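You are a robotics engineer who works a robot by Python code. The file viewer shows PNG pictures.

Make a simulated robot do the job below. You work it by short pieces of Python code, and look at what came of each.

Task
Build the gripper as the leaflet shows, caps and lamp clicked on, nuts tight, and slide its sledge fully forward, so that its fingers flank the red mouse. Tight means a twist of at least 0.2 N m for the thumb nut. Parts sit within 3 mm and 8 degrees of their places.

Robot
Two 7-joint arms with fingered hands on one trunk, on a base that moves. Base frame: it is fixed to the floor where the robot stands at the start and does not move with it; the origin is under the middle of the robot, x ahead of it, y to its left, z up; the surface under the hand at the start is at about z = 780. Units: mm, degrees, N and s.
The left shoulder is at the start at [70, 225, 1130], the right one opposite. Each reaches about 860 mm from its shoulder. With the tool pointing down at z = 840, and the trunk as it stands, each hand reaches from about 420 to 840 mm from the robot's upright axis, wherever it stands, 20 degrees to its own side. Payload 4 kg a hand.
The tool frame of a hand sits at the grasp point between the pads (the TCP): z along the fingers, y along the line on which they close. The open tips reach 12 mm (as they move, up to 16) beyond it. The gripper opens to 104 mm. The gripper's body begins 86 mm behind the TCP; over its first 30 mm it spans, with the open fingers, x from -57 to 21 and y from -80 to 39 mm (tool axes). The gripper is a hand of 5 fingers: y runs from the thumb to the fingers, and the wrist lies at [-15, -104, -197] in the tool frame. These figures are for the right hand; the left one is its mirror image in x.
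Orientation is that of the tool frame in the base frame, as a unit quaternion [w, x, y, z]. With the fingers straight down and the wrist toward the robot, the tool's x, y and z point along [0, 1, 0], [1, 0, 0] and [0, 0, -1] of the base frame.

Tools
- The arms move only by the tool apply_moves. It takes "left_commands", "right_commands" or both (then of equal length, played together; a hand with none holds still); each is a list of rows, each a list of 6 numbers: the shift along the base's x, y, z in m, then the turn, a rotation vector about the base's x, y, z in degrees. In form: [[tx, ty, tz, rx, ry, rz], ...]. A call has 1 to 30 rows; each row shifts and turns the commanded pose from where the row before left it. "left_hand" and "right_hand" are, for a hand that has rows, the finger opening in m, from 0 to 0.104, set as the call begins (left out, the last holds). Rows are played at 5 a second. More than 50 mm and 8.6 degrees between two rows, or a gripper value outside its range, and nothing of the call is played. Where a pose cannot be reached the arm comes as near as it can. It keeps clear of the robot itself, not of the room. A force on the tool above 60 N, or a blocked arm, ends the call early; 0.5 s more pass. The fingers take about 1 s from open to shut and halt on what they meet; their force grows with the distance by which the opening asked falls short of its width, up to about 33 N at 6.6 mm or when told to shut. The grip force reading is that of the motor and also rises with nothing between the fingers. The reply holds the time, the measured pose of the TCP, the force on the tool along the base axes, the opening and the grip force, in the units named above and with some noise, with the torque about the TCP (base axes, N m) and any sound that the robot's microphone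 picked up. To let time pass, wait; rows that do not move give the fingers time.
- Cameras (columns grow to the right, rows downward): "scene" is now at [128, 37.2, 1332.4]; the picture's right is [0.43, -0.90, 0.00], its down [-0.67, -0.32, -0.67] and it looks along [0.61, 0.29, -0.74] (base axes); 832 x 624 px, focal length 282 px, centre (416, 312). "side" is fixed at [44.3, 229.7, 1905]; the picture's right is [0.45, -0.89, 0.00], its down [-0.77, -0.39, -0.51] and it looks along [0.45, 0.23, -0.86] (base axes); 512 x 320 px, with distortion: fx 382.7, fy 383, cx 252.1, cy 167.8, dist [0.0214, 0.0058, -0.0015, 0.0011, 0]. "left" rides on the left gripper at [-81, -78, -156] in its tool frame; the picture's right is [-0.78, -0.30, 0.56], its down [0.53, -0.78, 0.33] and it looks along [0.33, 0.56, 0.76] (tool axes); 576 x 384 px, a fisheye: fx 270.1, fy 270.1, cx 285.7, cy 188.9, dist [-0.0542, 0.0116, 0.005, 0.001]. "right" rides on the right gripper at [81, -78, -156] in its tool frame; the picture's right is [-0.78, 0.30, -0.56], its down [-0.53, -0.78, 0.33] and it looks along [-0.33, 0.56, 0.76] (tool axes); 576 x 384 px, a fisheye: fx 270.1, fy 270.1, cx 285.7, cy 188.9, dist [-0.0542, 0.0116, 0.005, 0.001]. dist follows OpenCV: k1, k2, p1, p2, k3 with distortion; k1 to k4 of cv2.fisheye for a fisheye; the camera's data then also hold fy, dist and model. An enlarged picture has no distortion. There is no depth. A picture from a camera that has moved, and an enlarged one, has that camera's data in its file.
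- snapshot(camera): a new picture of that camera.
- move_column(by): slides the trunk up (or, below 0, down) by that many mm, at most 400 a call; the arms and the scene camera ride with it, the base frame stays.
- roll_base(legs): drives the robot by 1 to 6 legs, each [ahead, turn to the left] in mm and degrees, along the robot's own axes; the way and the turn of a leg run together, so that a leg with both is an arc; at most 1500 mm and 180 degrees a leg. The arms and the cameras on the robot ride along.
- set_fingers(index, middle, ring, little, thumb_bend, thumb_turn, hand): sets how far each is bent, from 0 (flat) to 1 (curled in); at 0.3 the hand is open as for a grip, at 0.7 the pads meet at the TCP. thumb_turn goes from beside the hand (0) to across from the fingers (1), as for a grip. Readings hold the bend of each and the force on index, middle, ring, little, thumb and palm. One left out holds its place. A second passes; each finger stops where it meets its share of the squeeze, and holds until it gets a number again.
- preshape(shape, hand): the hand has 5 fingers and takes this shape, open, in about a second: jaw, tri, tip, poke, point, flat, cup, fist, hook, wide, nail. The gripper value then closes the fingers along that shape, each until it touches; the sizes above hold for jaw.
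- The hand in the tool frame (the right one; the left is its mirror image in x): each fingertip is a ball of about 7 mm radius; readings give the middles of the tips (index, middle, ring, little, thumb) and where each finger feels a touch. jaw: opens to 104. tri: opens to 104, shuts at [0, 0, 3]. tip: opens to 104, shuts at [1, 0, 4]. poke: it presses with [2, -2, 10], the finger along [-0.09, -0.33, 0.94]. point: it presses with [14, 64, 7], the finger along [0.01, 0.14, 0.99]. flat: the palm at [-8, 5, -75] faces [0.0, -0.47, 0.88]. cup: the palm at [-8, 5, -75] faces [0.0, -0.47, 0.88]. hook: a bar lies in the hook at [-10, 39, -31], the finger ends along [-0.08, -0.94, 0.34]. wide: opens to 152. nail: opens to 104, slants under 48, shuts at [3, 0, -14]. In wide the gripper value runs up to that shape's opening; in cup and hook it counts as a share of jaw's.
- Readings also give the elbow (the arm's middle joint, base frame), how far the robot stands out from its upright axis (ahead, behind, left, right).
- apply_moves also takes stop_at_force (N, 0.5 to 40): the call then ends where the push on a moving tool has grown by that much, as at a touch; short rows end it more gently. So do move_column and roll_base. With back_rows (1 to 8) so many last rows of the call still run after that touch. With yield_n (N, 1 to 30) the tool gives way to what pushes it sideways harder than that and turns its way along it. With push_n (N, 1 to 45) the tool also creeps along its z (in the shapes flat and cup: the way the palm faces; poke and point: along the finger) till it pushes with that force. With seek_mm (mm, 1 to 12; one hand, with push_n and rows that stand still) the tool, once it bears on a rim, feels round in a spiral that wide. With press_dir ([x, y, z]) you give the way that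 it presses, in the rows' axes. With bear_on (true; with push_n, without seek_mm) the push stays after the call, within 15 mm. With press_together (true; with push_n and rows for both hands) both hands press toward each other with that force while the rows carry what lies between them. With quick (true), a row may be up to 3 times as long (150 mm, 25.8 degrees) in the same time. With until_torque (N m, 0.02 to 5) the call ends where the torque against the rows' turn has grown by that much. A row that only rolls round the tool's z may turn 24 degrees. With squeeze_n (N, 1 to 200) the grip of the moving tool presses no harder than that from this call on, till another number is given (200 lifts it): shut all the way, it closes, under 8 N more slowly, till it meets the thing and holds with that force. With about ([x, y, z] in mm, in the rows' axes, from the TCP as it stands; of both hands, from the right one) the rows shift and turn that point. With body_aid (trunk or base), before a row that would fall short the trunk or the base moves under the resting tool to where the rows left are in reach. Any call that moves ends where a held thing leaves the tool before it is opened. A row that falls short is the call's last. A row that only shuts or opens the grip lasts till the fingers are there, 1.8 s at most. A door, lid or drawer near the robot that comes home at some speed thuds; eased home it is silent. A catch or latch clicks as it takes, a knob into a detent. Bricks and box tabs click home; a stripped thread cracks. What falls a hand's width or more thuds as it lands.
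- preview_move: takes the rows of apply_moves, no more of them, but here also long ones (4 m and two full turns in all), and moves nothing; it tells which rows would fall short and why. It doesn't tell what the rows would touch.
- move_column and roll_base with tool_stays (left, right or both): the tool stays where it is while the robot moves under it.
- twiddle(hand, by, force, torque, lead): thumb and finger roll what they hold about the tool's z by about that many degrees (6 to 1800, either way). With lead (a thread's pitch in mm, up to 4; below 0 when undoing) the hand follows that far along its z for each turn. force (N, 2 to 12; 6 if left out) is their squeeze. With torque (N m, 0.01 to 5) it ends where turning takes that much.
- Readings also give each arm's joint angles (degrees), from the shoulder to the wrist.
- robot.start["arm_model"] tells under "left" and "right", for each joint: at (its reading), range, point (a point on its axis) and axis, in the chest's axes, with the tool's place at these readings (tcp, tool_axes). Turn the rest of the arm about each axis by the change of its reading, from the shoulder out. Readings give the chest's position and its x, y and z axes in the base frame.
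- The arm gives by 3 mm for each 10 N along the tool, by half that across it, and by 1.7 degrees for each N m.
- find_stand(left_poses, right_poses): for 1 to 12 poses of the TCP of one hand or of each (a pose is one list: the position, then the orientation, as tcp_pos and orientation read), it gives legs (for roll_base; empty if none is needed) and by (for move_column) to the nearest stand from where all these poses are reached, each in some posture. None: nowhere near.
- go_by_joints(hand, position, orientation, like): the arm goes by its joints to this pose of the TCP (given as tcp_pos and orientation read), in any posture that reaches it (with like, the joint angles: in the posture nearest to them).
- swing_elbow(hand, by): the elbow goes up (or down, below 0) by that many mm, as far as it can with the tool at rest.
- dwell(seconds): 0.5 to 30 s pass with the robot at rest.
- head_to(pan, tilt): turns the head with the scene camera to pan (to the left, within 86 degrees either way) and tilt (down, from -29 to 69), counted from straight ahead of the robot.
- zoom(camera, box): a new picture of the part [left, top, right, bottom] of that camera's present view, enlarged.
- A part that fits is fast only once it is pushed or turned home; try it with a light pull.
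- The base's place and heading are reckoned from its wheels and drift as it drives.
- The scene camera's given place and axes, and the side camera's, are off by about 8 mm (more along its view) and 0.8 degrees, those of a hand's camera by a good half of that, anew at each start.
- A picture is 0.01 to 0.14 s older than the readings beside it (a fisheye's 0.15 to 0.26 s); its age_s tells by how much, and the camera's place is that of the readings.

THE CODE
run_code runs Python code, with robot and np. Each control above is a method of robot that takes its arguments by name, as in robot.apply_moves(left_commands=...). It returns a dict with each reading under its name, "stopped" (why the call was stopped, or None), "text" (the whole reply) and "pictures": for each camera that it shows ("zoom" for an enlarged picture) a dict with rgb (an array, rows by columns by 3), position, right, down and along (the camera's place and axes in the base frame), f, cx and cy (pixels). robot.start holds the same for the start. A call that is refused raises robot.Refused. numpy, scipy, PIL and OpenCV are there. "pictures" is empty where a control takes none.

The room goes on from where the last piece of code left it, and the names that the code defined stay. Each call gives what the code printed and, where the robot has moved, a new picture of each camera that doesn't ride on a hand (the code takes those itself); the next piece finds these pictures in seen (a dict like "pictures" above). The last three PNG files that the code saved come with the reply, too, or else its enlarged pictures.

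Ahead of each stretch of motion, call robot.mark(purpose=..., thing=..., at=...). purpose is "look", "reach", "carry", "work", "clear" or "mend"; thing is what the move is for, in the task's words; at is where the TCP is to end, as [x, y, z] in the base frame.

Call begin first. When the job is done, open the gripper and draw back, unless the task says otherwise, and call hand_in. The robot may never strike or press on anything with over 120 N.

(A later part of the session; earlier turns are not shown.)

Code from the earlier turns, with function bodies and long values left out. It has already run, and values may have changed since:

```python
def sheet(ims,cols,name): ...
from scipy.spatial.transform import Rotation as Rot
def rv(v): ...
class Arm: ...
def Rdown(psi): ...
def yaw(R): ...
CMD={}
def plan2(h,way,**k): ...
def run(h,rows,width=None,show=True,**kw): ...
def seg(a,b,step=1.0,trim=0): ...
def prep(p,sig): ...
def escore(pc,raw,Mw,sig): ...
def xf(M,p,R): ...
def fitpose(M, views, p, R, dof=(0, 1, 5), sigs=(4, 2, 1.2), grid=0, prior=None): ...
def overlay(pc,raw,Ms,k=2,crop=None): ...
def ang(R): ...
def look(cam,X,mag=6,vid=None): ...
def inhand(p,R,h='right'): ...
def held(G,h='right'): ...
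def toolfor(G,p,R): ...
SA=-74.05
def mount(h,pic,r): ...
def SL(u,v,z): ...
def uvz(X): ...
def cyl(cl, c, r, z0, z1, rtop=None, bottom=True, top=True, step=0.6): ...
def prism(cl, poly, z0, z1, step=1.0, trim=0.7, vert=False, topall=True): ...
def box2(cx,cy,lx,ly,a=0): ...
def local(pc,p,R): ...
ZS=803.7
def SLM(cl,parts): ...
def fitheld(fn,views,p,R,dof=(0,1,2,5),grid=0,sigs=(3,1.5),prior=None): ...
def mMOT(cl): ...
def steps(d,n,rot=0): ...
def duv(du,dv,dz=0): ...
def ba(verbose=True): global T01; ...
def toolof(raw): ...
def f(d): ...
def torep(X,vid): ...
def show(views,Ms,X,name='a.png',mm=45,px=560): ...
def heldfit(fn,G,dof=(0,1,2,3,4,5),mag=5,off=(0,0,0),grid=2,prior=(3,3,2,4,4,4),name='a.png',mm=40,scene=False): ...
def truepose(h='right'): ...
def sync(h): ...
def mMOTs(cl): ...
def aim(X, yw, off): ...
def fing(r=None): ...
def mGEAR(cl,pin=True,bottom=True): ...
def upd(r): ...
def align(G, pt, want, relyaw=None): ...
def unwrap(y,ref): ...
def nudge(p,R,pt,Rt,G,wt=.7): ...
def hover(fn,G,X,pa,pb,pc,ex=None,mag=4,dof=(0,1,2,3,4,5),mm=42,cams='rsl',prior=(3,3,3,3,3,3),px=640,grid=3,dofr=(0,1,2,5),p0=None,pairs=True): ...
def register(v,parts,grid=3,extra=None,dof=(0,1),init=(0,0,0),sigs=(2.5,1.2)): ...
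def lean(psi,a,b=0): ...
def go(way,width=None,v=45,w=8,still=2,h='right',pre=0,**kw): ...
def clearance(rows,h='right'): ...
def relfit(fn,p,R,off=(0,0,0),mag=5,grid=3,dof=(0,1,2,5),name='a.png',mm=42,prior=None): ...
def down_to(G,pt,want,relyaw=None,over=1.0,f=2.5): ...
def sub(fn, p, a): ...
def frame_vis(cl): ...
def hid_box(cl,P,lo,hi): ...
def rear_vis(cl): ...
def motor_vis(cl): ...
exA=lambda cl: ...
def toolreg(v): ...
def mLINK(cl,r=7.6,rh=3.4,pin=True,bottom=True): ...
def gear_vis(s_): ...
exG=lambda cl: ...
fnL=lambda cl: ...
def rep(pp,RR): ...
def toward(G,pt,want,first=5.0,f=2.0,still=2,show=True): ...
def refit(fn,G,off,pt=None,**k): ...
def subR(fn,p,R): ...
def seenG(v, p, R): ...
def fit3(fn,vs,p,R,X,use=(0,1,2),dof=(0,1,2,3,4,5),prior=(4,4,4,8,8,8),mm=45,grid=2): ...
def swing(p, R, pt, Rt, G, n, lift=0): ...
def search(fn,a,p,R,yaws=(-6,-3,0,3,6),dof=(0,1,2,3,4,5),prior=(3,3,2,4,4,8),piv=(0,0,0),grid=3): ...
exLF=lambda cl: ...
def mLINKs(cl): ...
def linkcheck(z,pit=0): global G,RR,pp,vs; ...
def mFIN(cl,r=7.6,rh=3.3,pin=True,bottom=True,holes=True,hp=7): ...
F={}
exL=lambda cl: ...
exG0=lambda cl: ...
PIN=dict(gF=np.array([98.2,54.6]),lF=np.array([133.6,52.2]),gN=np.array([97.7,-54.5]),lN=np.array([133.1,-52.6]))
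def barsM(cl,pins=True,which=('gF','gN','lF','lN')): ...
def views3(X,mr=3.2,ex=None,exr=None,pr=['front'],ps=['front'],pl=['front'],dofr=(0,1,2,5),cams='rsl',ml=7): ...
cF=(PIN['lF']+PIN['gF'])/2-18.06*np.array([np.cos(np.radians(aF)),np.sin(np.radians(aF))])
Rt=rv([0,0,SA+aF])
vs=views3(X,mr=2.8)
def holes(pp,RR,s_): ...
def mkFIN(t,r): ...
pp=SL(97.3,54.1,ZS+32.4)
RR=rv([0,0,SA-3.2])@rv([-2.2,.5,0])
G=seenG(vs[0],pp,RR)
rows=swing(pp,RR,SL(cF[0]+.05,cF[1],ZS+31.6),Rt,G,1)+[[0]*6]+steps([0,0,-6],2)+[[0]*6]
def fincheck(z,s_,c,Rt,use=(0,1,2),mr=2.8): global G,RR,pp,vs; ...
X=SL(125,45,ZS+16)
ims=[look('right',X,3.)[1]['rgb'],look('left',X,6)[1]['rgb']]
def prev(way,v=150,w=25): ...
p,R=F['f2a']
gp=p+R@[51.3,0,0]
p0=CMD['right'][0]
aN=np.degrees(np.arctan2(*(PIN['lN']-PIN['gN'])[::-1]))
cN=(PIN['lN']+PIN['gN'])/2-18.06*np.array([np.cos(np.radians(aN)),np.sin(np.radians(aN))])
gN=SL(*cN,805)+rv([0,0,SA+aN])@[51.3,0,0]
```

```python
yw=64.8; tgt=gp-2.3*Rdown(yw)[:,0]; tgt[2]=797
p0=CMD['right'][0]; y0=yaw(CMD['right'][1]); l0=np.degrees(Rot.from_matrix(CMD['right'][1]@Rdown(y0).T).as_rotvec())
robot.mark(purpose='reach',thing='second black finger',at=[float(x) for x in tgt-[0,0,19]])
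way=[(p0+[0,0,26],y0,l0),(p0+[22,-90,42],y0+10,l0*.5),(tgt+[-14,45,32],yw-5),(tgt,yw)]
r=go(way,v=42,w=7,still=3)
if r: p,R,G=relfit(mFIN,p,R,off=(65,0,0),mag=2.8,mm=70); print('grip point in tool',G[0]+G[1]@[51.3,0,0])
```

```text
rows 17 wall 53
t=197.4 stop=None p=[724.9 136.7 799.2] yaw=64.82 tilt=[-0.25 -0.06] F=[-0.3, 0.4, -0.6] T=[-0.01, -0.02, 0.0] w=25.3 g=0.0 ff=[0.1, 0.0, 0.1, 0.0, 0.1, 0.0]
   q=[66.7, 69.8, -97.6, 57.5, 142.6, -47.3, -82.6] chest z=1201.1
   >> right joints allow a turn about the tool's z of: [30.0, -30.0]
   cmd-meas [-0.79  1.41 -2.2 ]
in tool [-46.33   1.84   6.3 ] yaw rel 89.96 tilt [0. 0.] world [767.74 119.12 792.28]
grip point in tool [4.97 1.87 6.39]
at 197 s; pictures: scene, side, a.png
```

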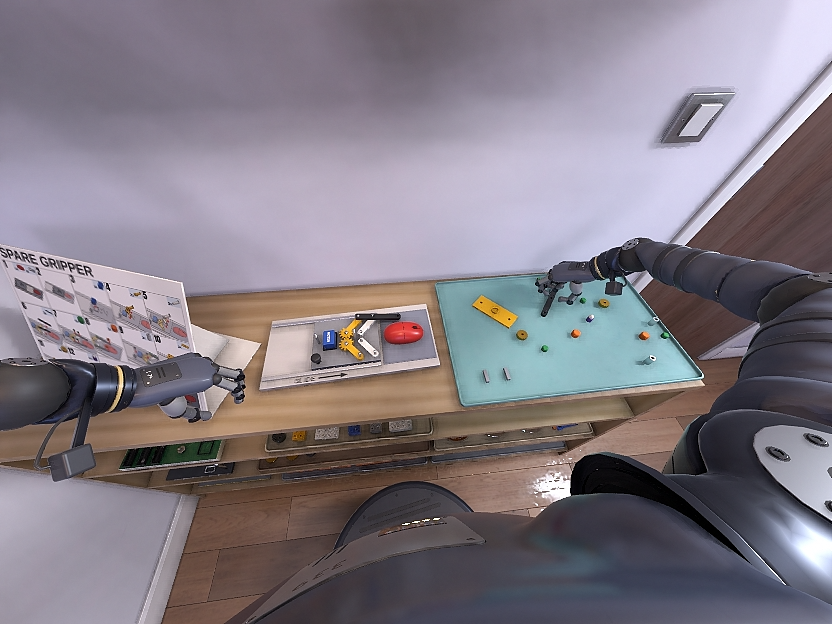

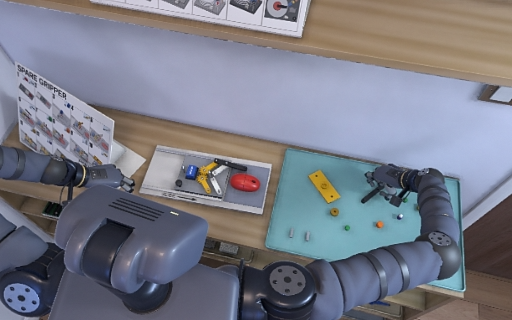

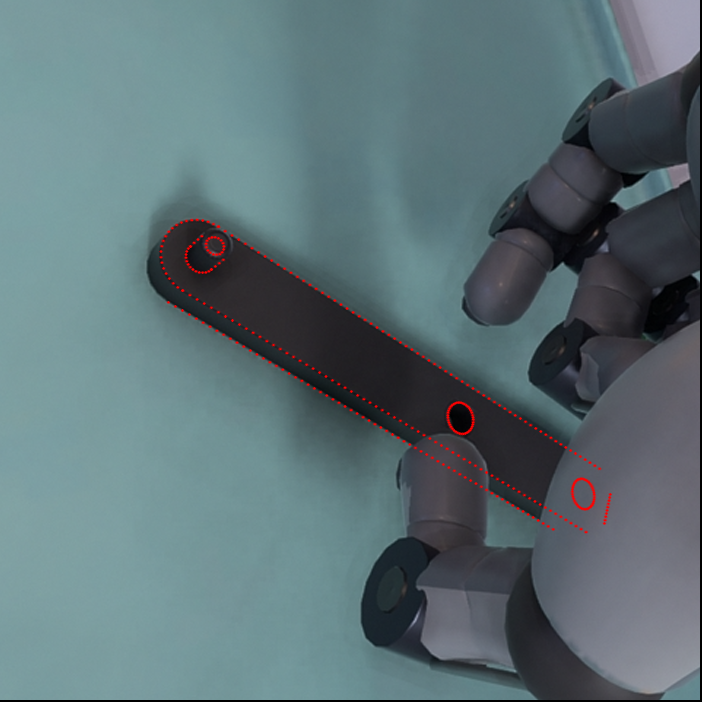

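```python
mFIN0=mFIN
mFIN=lambda cl,**k: mFIN0(cl,hp=8.5,**k)
r=toward(G,(51.3,0,0),(2.0,-.3,-11),first=5,still=0)
r=run('right',[[0]*6]*3,push_n=3); fing()
p,R,G=relfit(mFIN,p,R,off=(70,0,0),mag=2.8,mm=70,name='b.png'); q=G[0]+G[1]@[51.3,0,0]; print('grip point in tool',q)
if abs(q[0]-2)<2.5 and abs(q[1])<3 and q[2]<-12.5:
    r=run('right',[[0]*6]*3,width=0,squeeze_n=8,push_n=3); fing()
    p,R,G=relfit(mFIN,p,R,off=(70,0,0),mag=2.8,mm=70); print('grip point in tool',G[0]+G[1]@[51.3,0,0]); Gtray=G
```

```text
tool shift [ 2.97  2.17 17.39]
t=198.7 stop=None p=[724.1 140.5 782.2] yaw=64.82 tilt=[-0.22  0.05] F=[0.1, 0.3, -0.2] T=[-0.01, 0.01, 0.02] w=25.3 g=0.2 ff=[0.0, 0.0, 0.0, 0.0, 0.0, 0.0]
   q=[63.1, 68.2, -95.5, 55.9, 143.6, -46.2, -84.4] chest z=1200.6
   >> right joints allow a turn about the tool's z of: [30.0, -30.0]
   cmd-meas [-1.76  0.85 -2.59]
t=199.6 stop=None p=[723.2 140.2 777.6] yaw=64.82 tilt=[-0.11  0.02] F=[1.3, 0.3, 2.2] T=[0.02, 0.0, 0.01] w=25.7 g=0.1 ff=[1.1, 0.1, 0.1, 0.0, 0.6, 0.1]
   q=[62.5, 67.8, -95.3, 55.3, 144.1, -46.1, -85.0] chest z=1200.7
   >> right joints allow a turn about the tool's z of: [30.0, -30.0]
   cmd-meas [-0.6   0.01  0.54]
   tips [[1.7, 20.4, -14.6], [-8.0, -3.3, -48.4], [-25.2, -7.0, -55.4], [-35.8, -7.7, -61.8], [2.8, -20.7, -15.2]] 
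   touch [[5.8, 16.0, -7.1], None, None, None, [1.7, -20.7, -7.1]] [1.1, 0.1, 0.1, 0.0, 0.6, 0.1] [0.71, 0.93, 0.95, 0.96, 0.5, 1.0]
in tool [-49.59   0.32 -14.27] yaw rel 89.96 tilt [0. 0.] world [767.66 119.5  792.39]
grip point in tool [  1.71   0.35 -14.25]
t=201.5 stop=None p=[723.3 140.6 777.6] yaw=64.82 tilt=[0. 0.] F=[0.4, 0.0, 4.7] T=[0.05, -0.01, 0.04] w=10.8 g=8.2 ff=[12.9, 0.0, 0.1, 0.0, 9.1, 0.1]
   q=[62.3, 67.7, -95.1, 55.0, 144.3, -46.2, -85.2] chest z=1200.7
   >> right joints allow a turn about the tool's z of: [30.0, -30.0]
   cmd-meas [-0.57  0.1   0.65]
   tips [[3.2, 12.2, -13.3], [-7.7, -3.1, -56.2], [-25.4, -5.5, -63.8], [-35.4, -6.3, -69.5], [3.6, -14.4, -15.3]] 
   touch [[2.0, 9.5, -9.4], None, None, None, [0.8, -8.2, -11.1]] [12.9, 0.0, 0.1, 0.0, 9.1, 0.1] [0.74, 0.99, 1.0, 1.0, 0.5, 1.0]
in tool [-49.23  -1.61 -15.41] yaw rel 89.59 tilt [0. 0.] world [766.62 118.33 793.66]
grip point in tool [  2.07  -1.25 -15.42]
at 202 s; pictures: scene, side, b.png, a.png
```

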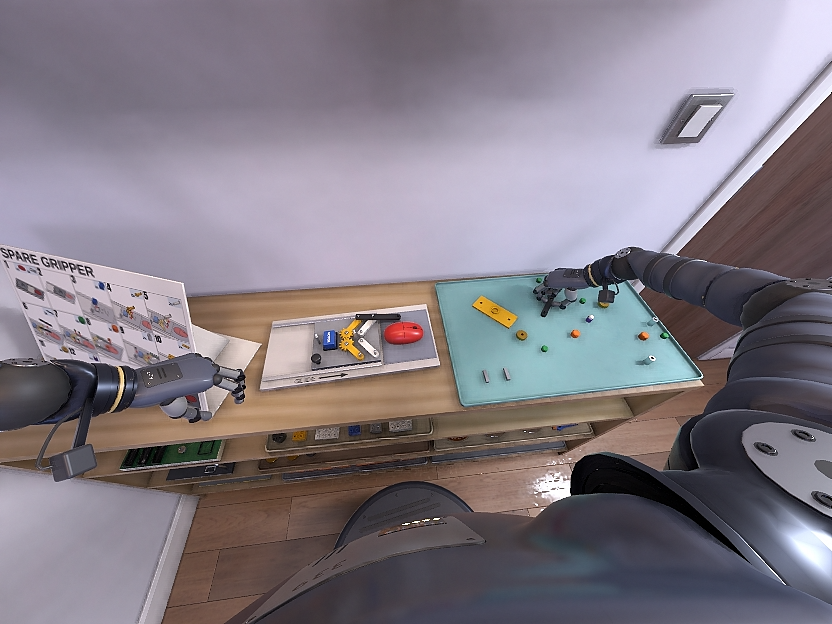

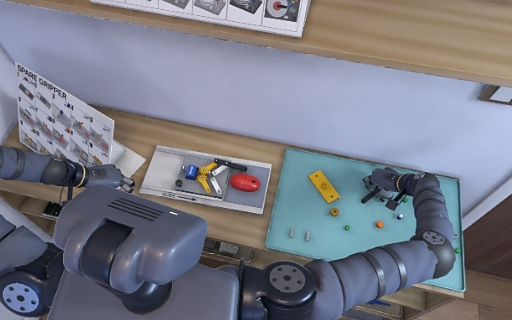

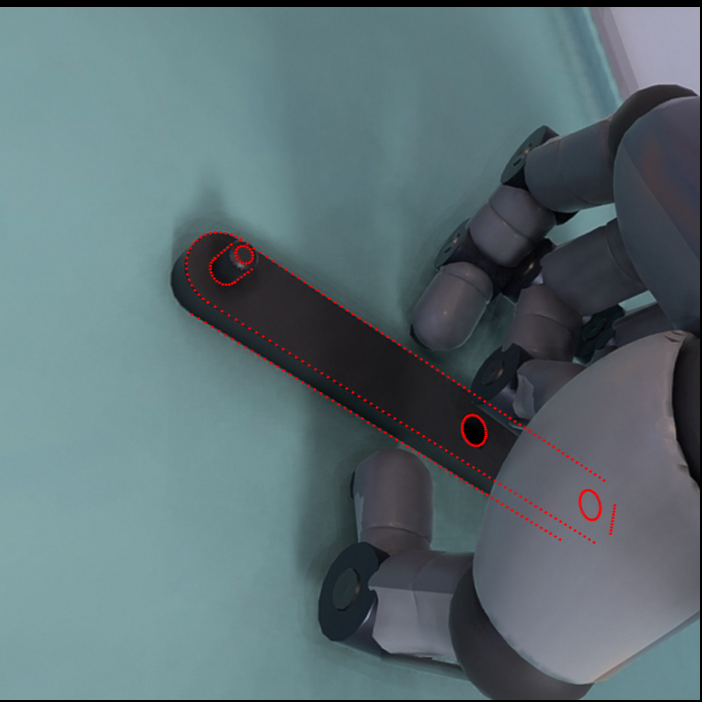

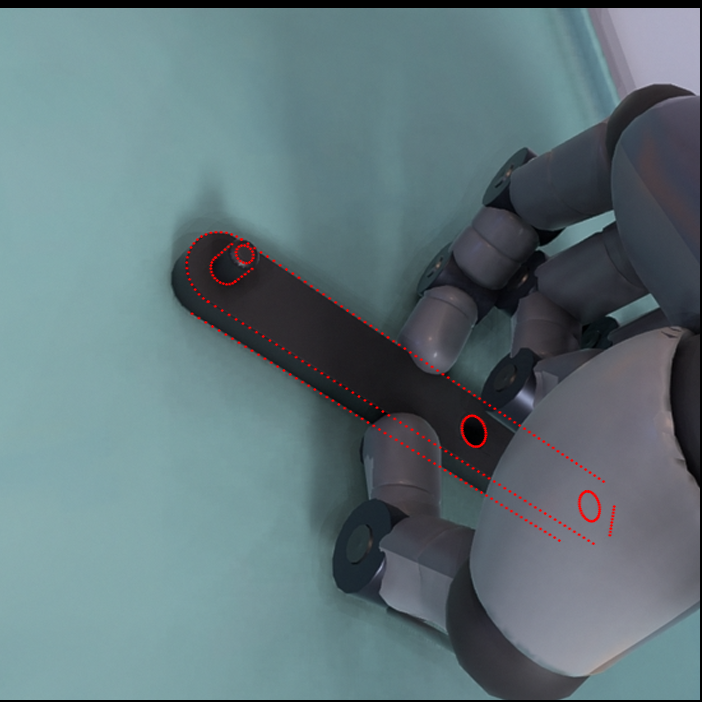

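```python
Rt=rv([0,0,SA+aN]); pt=SL(*cN,ZS+34.5)
G=(np.array([-49.3,-1.0,-14.9]),Gtray[1])
tp,ty,tl=toolfor(G,pt,Rt); ty=unwrap(ty,200); print(tp,ty,tl)
robot.mark(purpose='carry',thing='second black finger',at=[float(x) for x in tp-[0,0,18]])
r=run('right',steps([0,0,16],2)+[[0]*6]); fing()
p,R,G1=refit(mFIN,G,(70,0,0),pt=(51.3,0,0),mag=2.8,mm=70,dof=(0,1,2,3,4,5),prior=(3,3,2,5,5,5))
if r['right_gripper_width']>9 and abs(np.degrees(R[2,0]))<4:
    p0=CMD['right'][0]
    way=[(p0+[-14,18,32],72),((610,330,850),135),(tp+duv(50,-2,24),ty-6),(tp+duv(4,0,11),ty),(tp,ty)]
    r=go(way,v=38,w=7,still=3); fing()
    X=SL(125,-48,ZS+24)
    ims=[look('right',X,2.6)[1]['rgb'],look('left',X,6)[1]['rgb'],look('scene',X,6)[1]['rgb'][24:600,128:704]]; sheet(ims,3,'b.png')
```

```text
[486.82 570.55 823.3 ] 199.42956144826098 [ 0.01 -0.03 -0.  ]
t=202.6 stop=None p=[723.9 139.9 791.3] yaw=64.93 tilt=[-0.09  0.14] F=[0.8, -0.1, -0.2] T=[-0.01, -0.01, 0.04] w=10.1 g=8.2 ff=[7.4, 0.0, 0.1, 0.0, 7.2, 0.0]
   q=[64.2, 69.2, -95.2, 57.3, 141.9, -46.6, -82.7] chest z=1200.7
   >> right joints allow a turn about the tool's z of: [30.0, -30.0]
   cmd-meas [-1.17  0.8   2.95]
   tips [[3.2, 12.2, -13.3], [-8.0, -2.4, -58.1], [-24.9, -5.0, -65.3], [-36.4, -5.9, -69.7], [3.6, -14.4, -15.3]] 
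   touch [[1.8, 5.5, -10.2], None, None, None, [1.7, -9.1, -11.8]] [7.4, 0.0, 0.1, 0.0, 7.2, 0.0] [0.74, 1.0, 1.0, 1.0, 0.5, 1.0]
in tool [-49.74  -2.08 -16.07] yaw rel 87.85 tilt [3.1  2.82] world [766.68 117.49 807.06]
point in tool [  1.47  -0.15 -13.6 ]
rows 24 wall 53
t=207.4 stop=None p=[488.6 568.  820.7] yaw=-160.88 tilt=[-0.25  0.04] F=[0.1, -0.4, -0.4] T=[-0.01, 0.03, 0.0] w=10.1 g=8.0 ff=[7.8, 0.0, 0.0, 0.1, 7.8, 0.1]
   q=[76.2, 10.6, -100.8, 64.1, 114.4, -93.0, -124.8] chest z=1194.8
   >> right joints allow a turn about the tool's z of: [100.0, -70.0]
   cmd-meas [-1.78  2.55  2.6 ]
   tips [[3.2, 12.2, -13.3], [-8.0, -2.4, -58.1], [-25.1, -3.6, -66.4], [-36.4, -5.9, -69.7], [2.4, -13.9, -15.0]] 
   touch [[1.3, 5.4, -9.7], None, None, None, [0.9, -8.7, -11.6]] [7.8, 0.0, 0.0, 0.1, 7.8, 0.1] [0.74, 1.0, 1.0, 1.0, 0.5, 1.0]
at 207 s; pictures: scene, side, a.png, b.png
```

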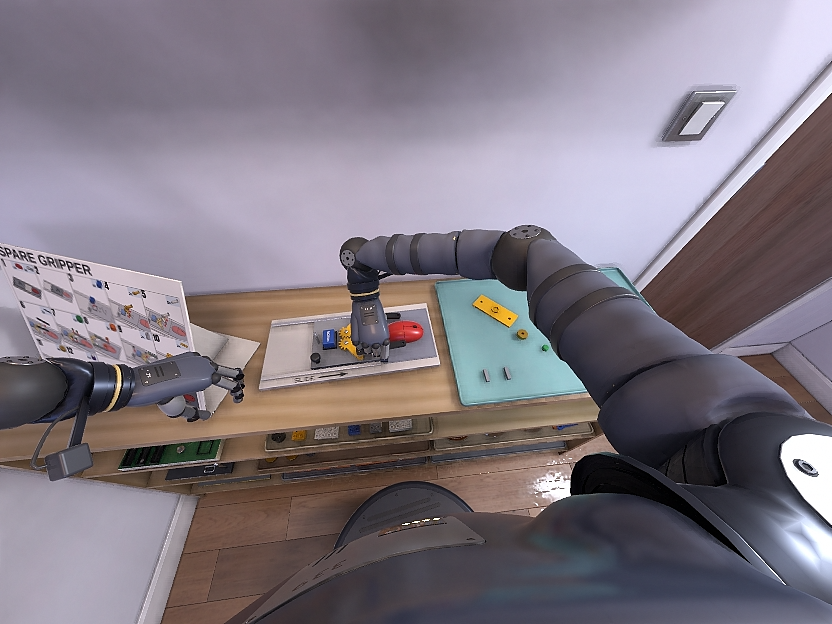

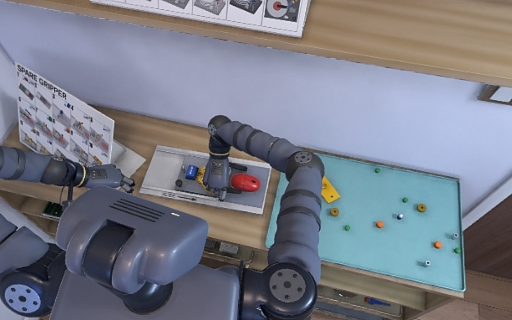

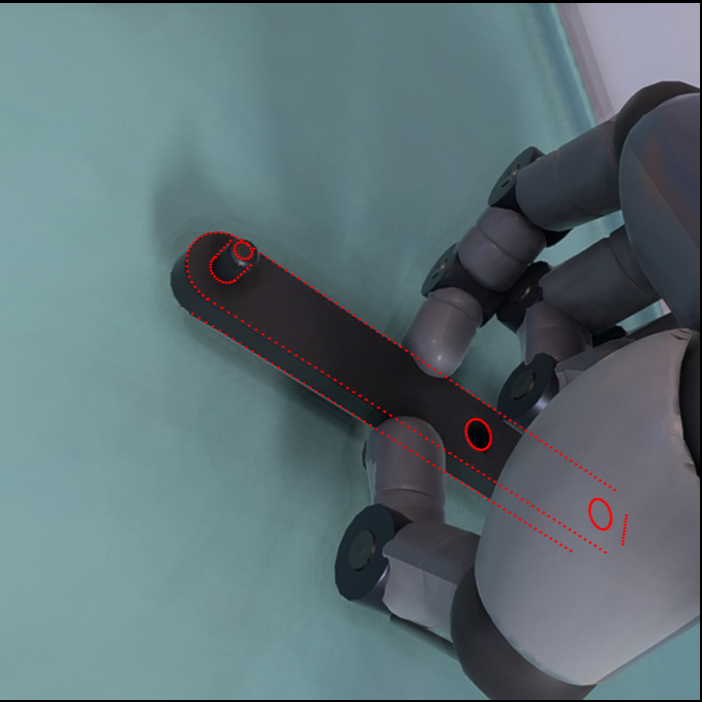

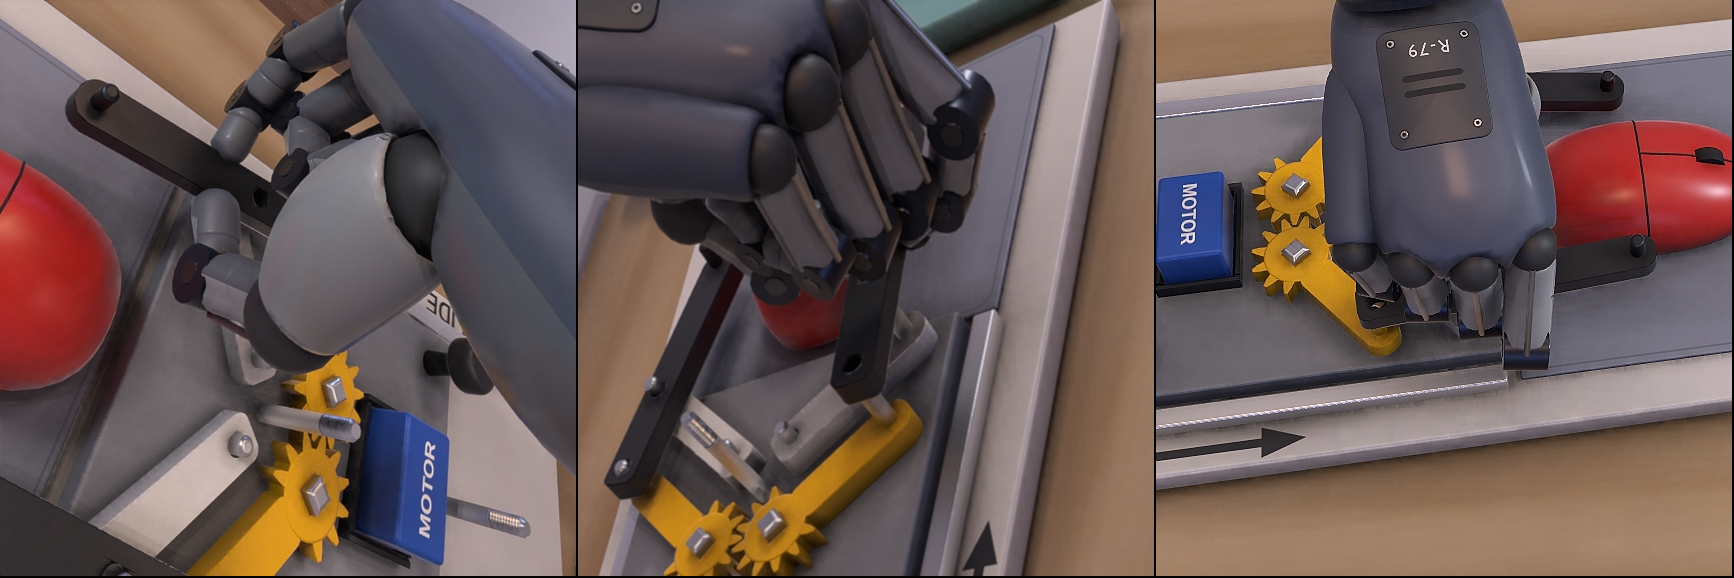

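```python
def mFINv(cl,holes=True):
    M=mFIN(cl,holes=holes); D=np.linalg.norm(cl)
    if D>400: return M[((M[:,0]<7)&(M[:,1]<3.5))|(M[:,0]>67)]
    if cl[0]>0: return M[(M[:,0]>60)|((M[:,0]>31)&(M[:,0]<42)&(np.abs(M[:,1])<5))]
    return np.vstack([M[M[:,0]<27],seg([-7.6,-3.5,-7.8],[-7.6,3.5,-7.8],.7)])
def nearviews(z):
    X=SL(135,-30,ZS+z-8)
    vs=[register(look('right',X,2.4),['front'],extra=lambda cl: np.vstack([barsM(cl,False,('gF','lF')),motor_vis(cl)]),dof=(0,1,2,5),init=(0,1,1.5),grid=3.5),
        register(look('scene',X,6),[],extra=lambda cl: (lambda M: M[M[:,0]<72])(np.vstack([barsM(cl,False,('gF','gN')),motor_vis(cl)])),init=(1.0,-.1,1.55),grid=1.5),
        register(look('left',SL(100,-35,ZS+z-12),7),['front'],extra=lambda cl: barsM(cl,False),init=(.6,.6,3.75),grid=2.5)]
    print([(v[3],round(float(v[4]),2)) for v in vs]); return vs
vs=nearviews(32)
tq,tR=toolof(vs[0][1]); p1=tq+tR@G[0]-vs[0][3]; R1=tR@G[1]; rep(p1,R1)
for use in([0,1],[0,2],[1,2],[0,1,2]):
    pp,RR,_=fitheld(mFINv,[vs[i] for i in use],p1,R1,dof=(0,1,2,3,4,5),sigs=(3.5,2,1.2),prior=(4,4,4,4,4,4),grid=2); print(use,end=' '); rep(pp,RR)
e=holes(pp,RR,'N'); show(vs,[xf(mFINv(local(v[0],pp,RR)),pp,RR) for v in vs],SL(135,-40,ZS+24),mm=78,px=660)
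```

```text
[(array([-1.63,  1.87,  2.41]), 0.26), (array([0.98, 0.  , 1.55]), 0.0), (array([-0.29,  1.54,  3.75]), 0.0)]
uvz [100.27 -53.84  29.88] ang 2.86 tilt [-0.09 -0.26]
[0, 1] uvz [ 99.86 -55.46  31.24] ang 4.52 tilt [4.17 0.67]
[0, 2] uvz [ 99.67 -55.81  31.29] ang 4.31 tilt [4.48 1.49]
[1, 2] uvz [100.23 -55.66  31.12] ang -0.65 tilt [-0.35 -8.32]
[0, 1, 2] uvz [ 99.93 -55.66  31.11] ang 4.67 tilt [3.56 0.55]
hole errors [array([ 2.12, -0.68, 23.33]), array([ 2.71,  0.36, 22.98])]
at 207 s; pictures: a.png
```

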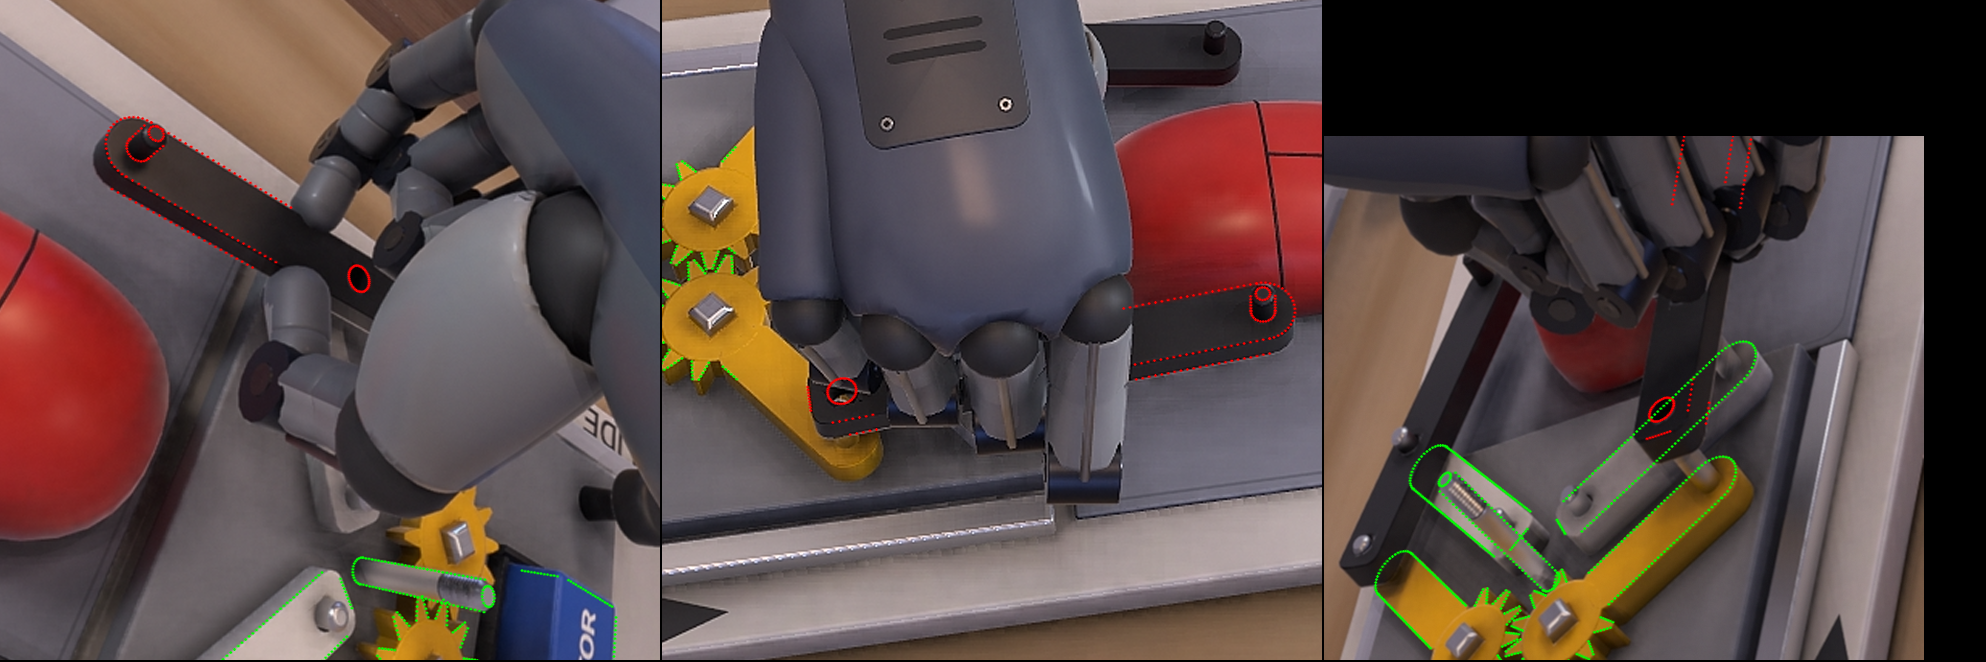

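```python
def mFINv(cl,holes=True):
    M=mFIN(cl,holes=holes)
    if cl[2]>380: return M[((M[:,0]<7)&(M[:,1]<3.5))|(M[:,0]>67)]
    if cl[0]>0: return M[(M[:,0]>60)|((M[:,0]>31)&(M[:,0]<42)&(np.abs(M[:,1])<5))]
    return np.vstack([M[M[:,0]<27],seg([-7.6,-3.5,-7.8],[-7.6,3.5,-7.8],.7)])
def nearfit(vs,p1,R1,holes_=True,sigs=(3.5,2,1.2)):
    fn=lambda cl: mFINv(cl,holes_)
    for use in([0,1],[0,2],[0,1,2]):
        pp,RR,_=fitheld(fn,[vs[i] for i in use],p1,R1,dof=(0,1,2,3,4,5),sigs=sigs,prior=(4,4,4,4,4,4)); print(use,end=' '); rep(pp,RR)
    e=holes(pp,RR,'N'); show(vs,[xf(fn(local(v[0],pp,RR)),pp,RR) for v in vs],SL(135,-40,ZS+24),mm=78,px=660); return pp,RR,e
pp,RR,e=nearfit(vs,pp,RR,sigs=(2,1.2)); G=seenG(vs[0],pp,RR)
pt=SL(*cN,ZS+31.4); Rt2=Rt@rv([.8,0,0])
r=run('right',swing(pp,RR,pt,Rt2,G,2)+[[0]*6]*2,stop_at_force=3)
vs=nearviews(31); pp,RR,e=nearfit(vs,pt,Rt2); G=seenG(vs[0],pp,RR)
```

```text
[0, 1] uvz [ 99.89 -55.6   31.01] ang 4.61 tilt [3.93 0.52]
[0, 2] uvz [ 99.96 -55.78  31.11] ang 4.78 tilt [4.23 0.5 ]
[0, 1, 2] uvz [ 99.95 -55.72  31.11] ang 4.71 tilt [3.48 0.56]
hole errors [array([ 2.14, -0.75, 23.32]), array([ 2.74,  0.32, 22.97])]
t=208.6 stop=None p=[486.1 572.2 821.8] yaw=-162.10 tilt=[-1.43  2.32] F=[-0.7, -0.2, -0.4] T=[-0.01, -0.02, 0.02] w=10.1 g=8.2 ff=[8.3, 0.0, 0.0, 0.0, 8.3, 0.0]
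   q=[75.5, 9.1, -100.2, 60.6, 116.0, -95.1, -125.0] chest z=1194.8
   >> right joints allow a turn about the tool's z of: [100.0, -60.0]
   cmd-meas [-0.82  0.32  2.32]
[(array([-0.47,  1.57,  2.  ]), 0.25), (array([ 1.04, -0.01,  1.55]), 0.0), (array([-0.13,  1.26,  3.75]), 0.0)]
[0, 1] uvz [ 96.04 -54.85  31.61] ang 3.32 tilt [1.66 0.02]
[0, 2] uvz [ 96.12 -54.85  31.84] ang 3.3 tilt [1.09 0.21]
[0, 1, 2] uvz [ 96.18 -54.82  31.8 ] ang 3.31 tilt [0.88 0.12]
hole errors [array([-1.54, -0.2 , 24.  ]), array([-0.88, -0.01, 23.92])]
at 209 s; pictures: scene, side, a.png
```

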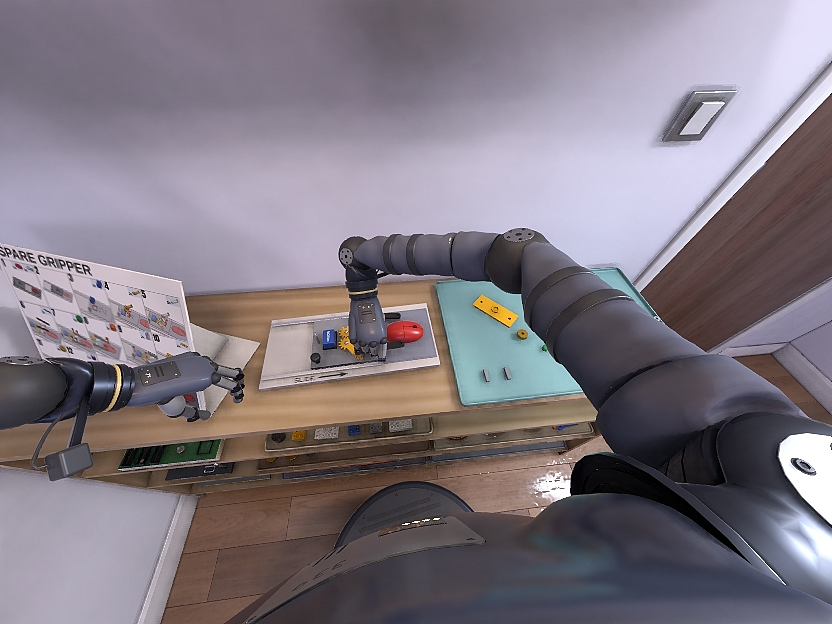

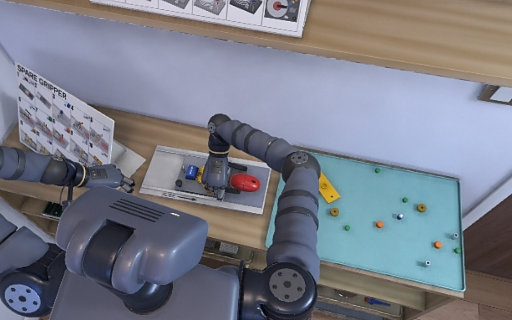

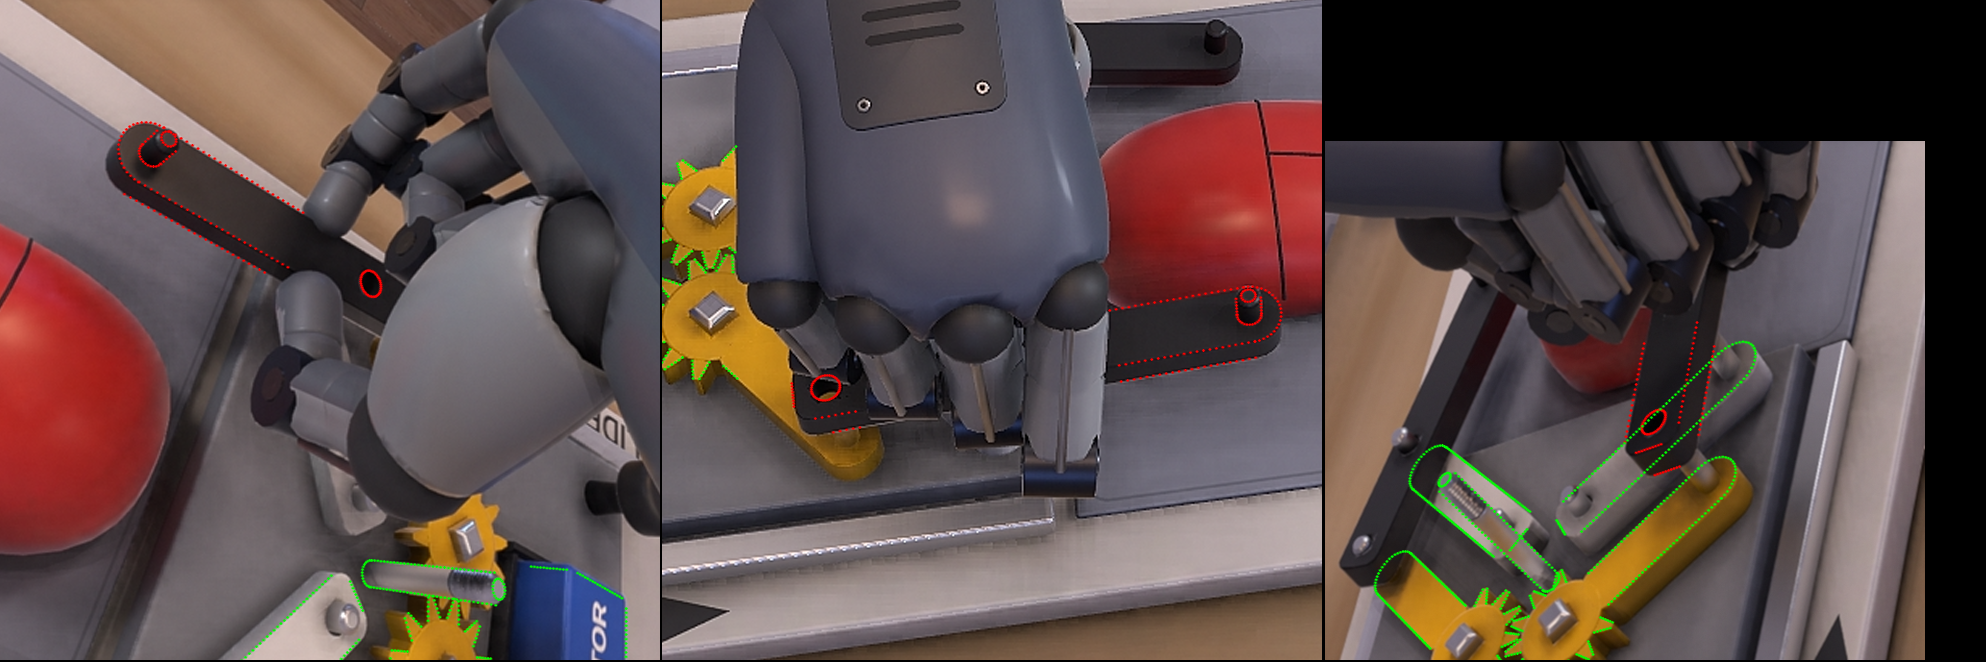

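```python
r=run('right',steps(duv(.7,.1,-.8),1)+steps([0,0,-5.5],2)+[[0]*6],stop_at_force=3); fing()
vs=nearviews(26); tq,tR=toolof(vs[0][1]); pp,RR,e=nearfit(vs,SL(*cN,ZS+26),Rt2)
if not r['stopped'] and e[:,2].max()<20 and abs(e[0,2]-e[1,2])<1.2:
    r=run('right',steps([0,0,-(e[:,2].mean()-7.9)-1.5],4),stop_at_force=2.5); fing()
    X=SL(125,-48,ZS+16)
    ims=[look('right',X,2.6)[1]['rgb'],look('left',X,6)[1]['rgb'],look('scene',X,6)[1]['rgb'][24:600,128:704]]; sheet(ims,3,'b.png')
```

```text
t=209.6 stop=None p=[486.5 571.8 815.6] yaw=-162.10 tilt=[-1.43  2.32] F=[0.3, 0.5, -0.2] T=[0.0, -0.02, -0.04] w=10.7 g=7.8 ff=[7.8, 0.1, 0.0, 0.0, 8.0, 0.0]
   q=[74.9, 8.8, -100.3, 59.7, 115.6, -94.9, -125.5] chest z=1194.8
   >> right joints allow a turn about the tool's z of: [100.0, -60.0]
   cmd-meas [-0.93  0.07  2.22]
   tips [[3.5, 11.0, -14.9], [-8.0, -2.4, -58.1], [-25.1, -3.6, -66.4], [-36.4, -5.9, -69.7], [2.4, -13.9, -15.0]] 
   touch [[0.4, 5.8, -9.9], None, None, None, [2.0, -8.9, -13.6]] [7.8, 0.1, 0.0, 0.0, 8.0, 0.0] [0.74, 1.0, 1.0, 1.0, 0.5, 1.0]
[(array([-0.8 ,  0.68,  0.63]), 0.19), (array([ 1.1 , -0.06,  1.55]), 0.0), (array([-0.39,  1.3 ,  3.75]), 0.0)]
[0, 1] uvz [ 96.93 -54.39  27.81] ang 3.83 tilt [1.69 0.69]
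[0, 2] uvz [ 96.39 -56.5   25.52] ang 4.58 tilt [1.54 0.23]
[0, 1, 2] uvz [ 96.84 -56.13  25.23] ang 4.95 tilt [ 0.88 -0.97]
hole errors [array([-0.74, -1.5 , 17.44]), array([-0.16, -0.29, 18.05])]
t=211.2 stop=stopped in row 4 (right hand): the force on the tool changed by as much as was asked; the commanded pose now lies on the row's line, as far along as the tool got p=[487.  571.3 805.8] yaw=-162.10 tilt=[-1.43  2.32] F=[0.3, -0.4, 0.2] T=[-0.02, 0.0, -0.02] w=10.6 g=7.9 ff=[8.8, 0.0, 0.0, 0.1, 8.8, 0.0]
   q=[73.9, 8.4, -100.4, 58.7, 114.9, -94.4, -126.3] chest z=1194.8
   >> right joints allow a turn about the tool's z of: [100.0, -60.0]
   >> stopped in row 4 (right hand): the force on the tool changed by as much as was asked; the commanded pose now lies on the row's line, as far along as the tool got
   cmd-meas [-2.47  0.22 -0.3 ]
   tips [[3.5, 11.0, -14.9], [-8.0, -2.4, -58.1], [-25.1, -3.6, -66.4], [-36.4, -5.9, -69.7], [2.4, -13.9, -15.0]] 
   touch [[1.5, 5.8, -10.8], None, None, None, [0.7, -8.5, -13.1]] [8.8, 0.0, 0.0, 0.1, 8.8, 0.0] [0.74, 1.0, 1.0, 1.0, 0.5, 1.0]
at 211 s; pictures: scene, side, a.png, b.png
```

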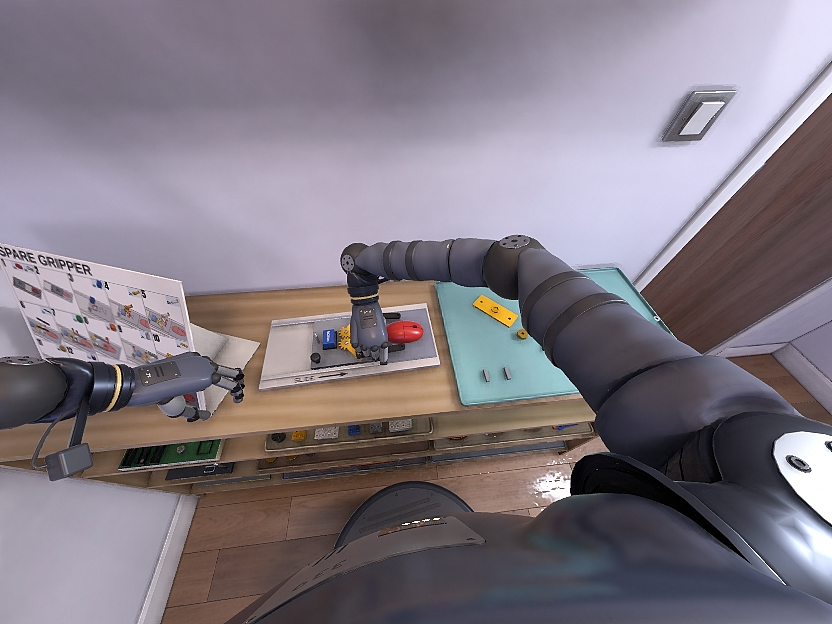

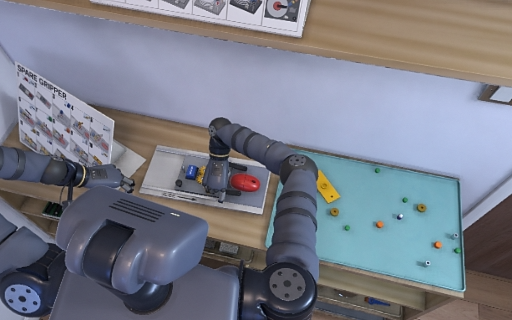

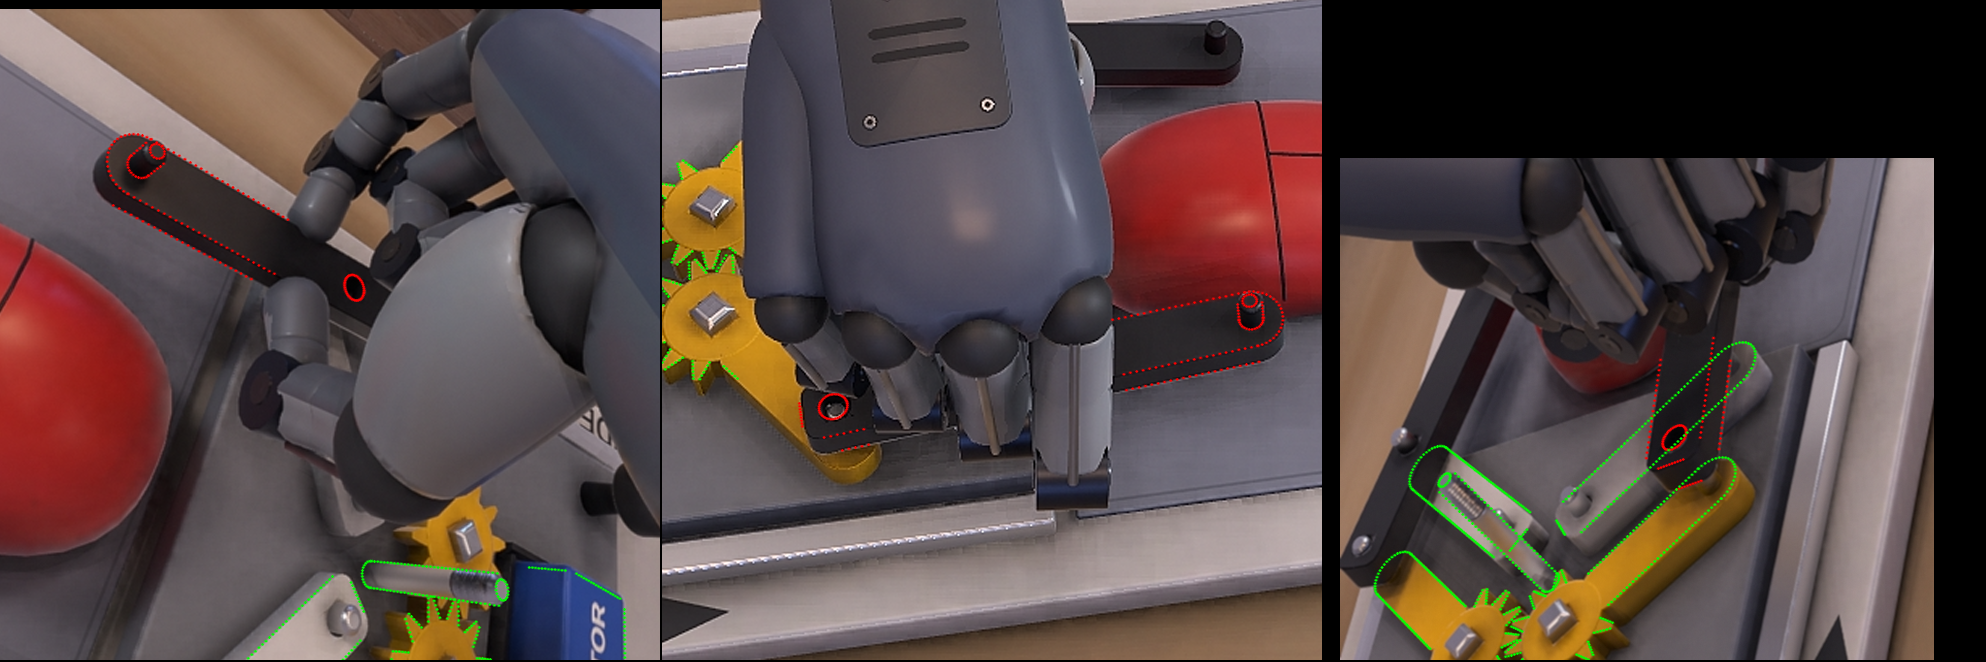

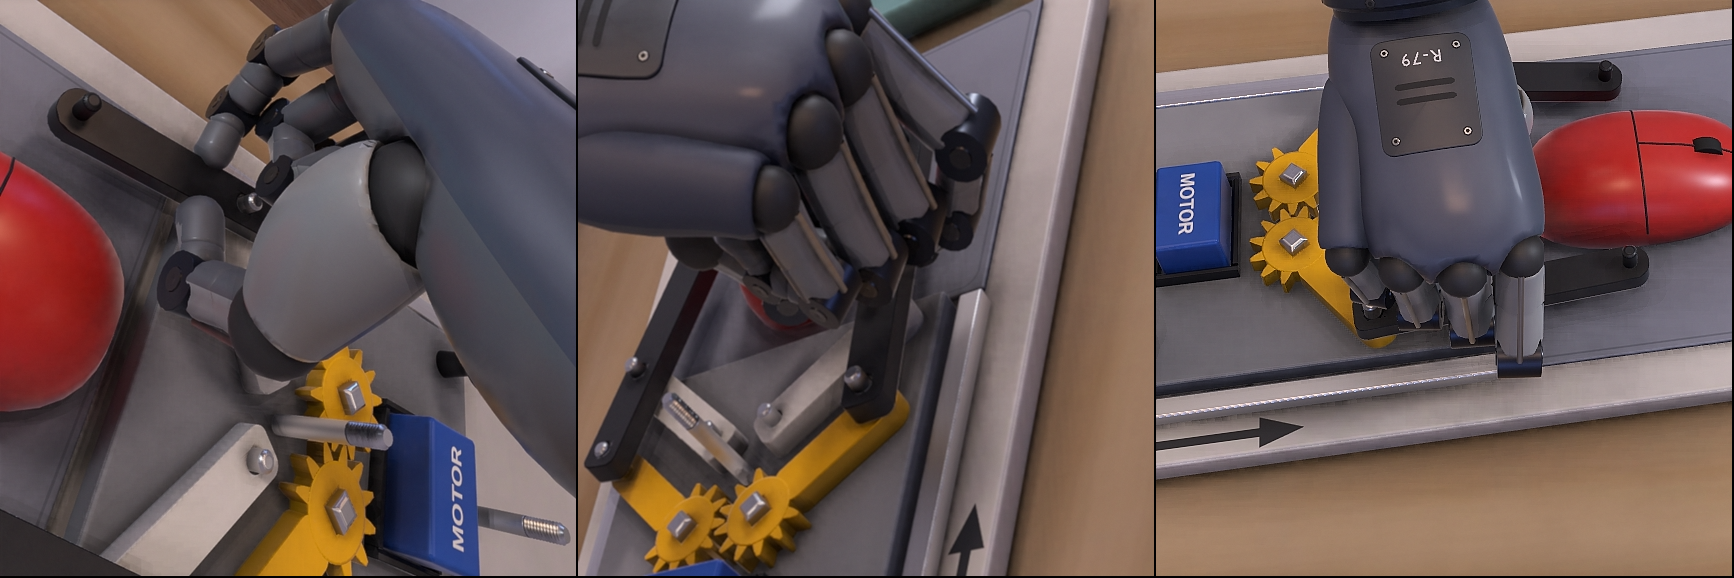

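```python
robot.mark(purpose='clear',thing='second black finger',at=[float(x) for x in CMD['right'][0]+[0,0,25]])
r=run('right',[[0]*6]+steps([0,0,1.5],1),width=25); fing()
CAP=dict(g1=(563,174),g2=(738,43),g3=(803,156),g4=(644,-139),o1=(620,88),o2=(636,-84),lamp=(674,42))
ims=[look('scene',np.r_[CAP[k],790],14)[1]['rgb'][112:512,216:616] for k in('g1','g2','o1','lamp')]; sheet(ims,4,'a.png')
```

```text
t=212.9 stop=None p=[486.8 570.4 808. ] yaw=-162.20 tilt=[-1.4   2.16] F=[0.5, 0.2, -0.1] T=[0.0, 0.0, 0.0] w=25.5 g=0.0 ff=[0.0, 0.0, 0.0, 0.0, 0.0, 0.0]
   q=[74.0, 8.5, -100.3, 58.9, 114.9, -94.5, -126.1] chest z=1194.8
   >> right joints allow a turn about the tool's z of: [100.0, -60.0]
   cmd-meas [-2.27  1.12 -1.  ]
   tips [[2.9, 20.4, -14.2], [-9.5, -3.5, -47.1], [-25.1, -7.0, -56.1], [-36.8, -8.3, -61.9], [2.0, -21.0, -14.8]] 
   touch None [0.0, 0.0, 0.0, 0.0, 0.0, 0.0] [0.71, 0.93, 0.95, 0.97, 0.5, 1.0]
at 213 s; pictures: scene, side, a.png
```

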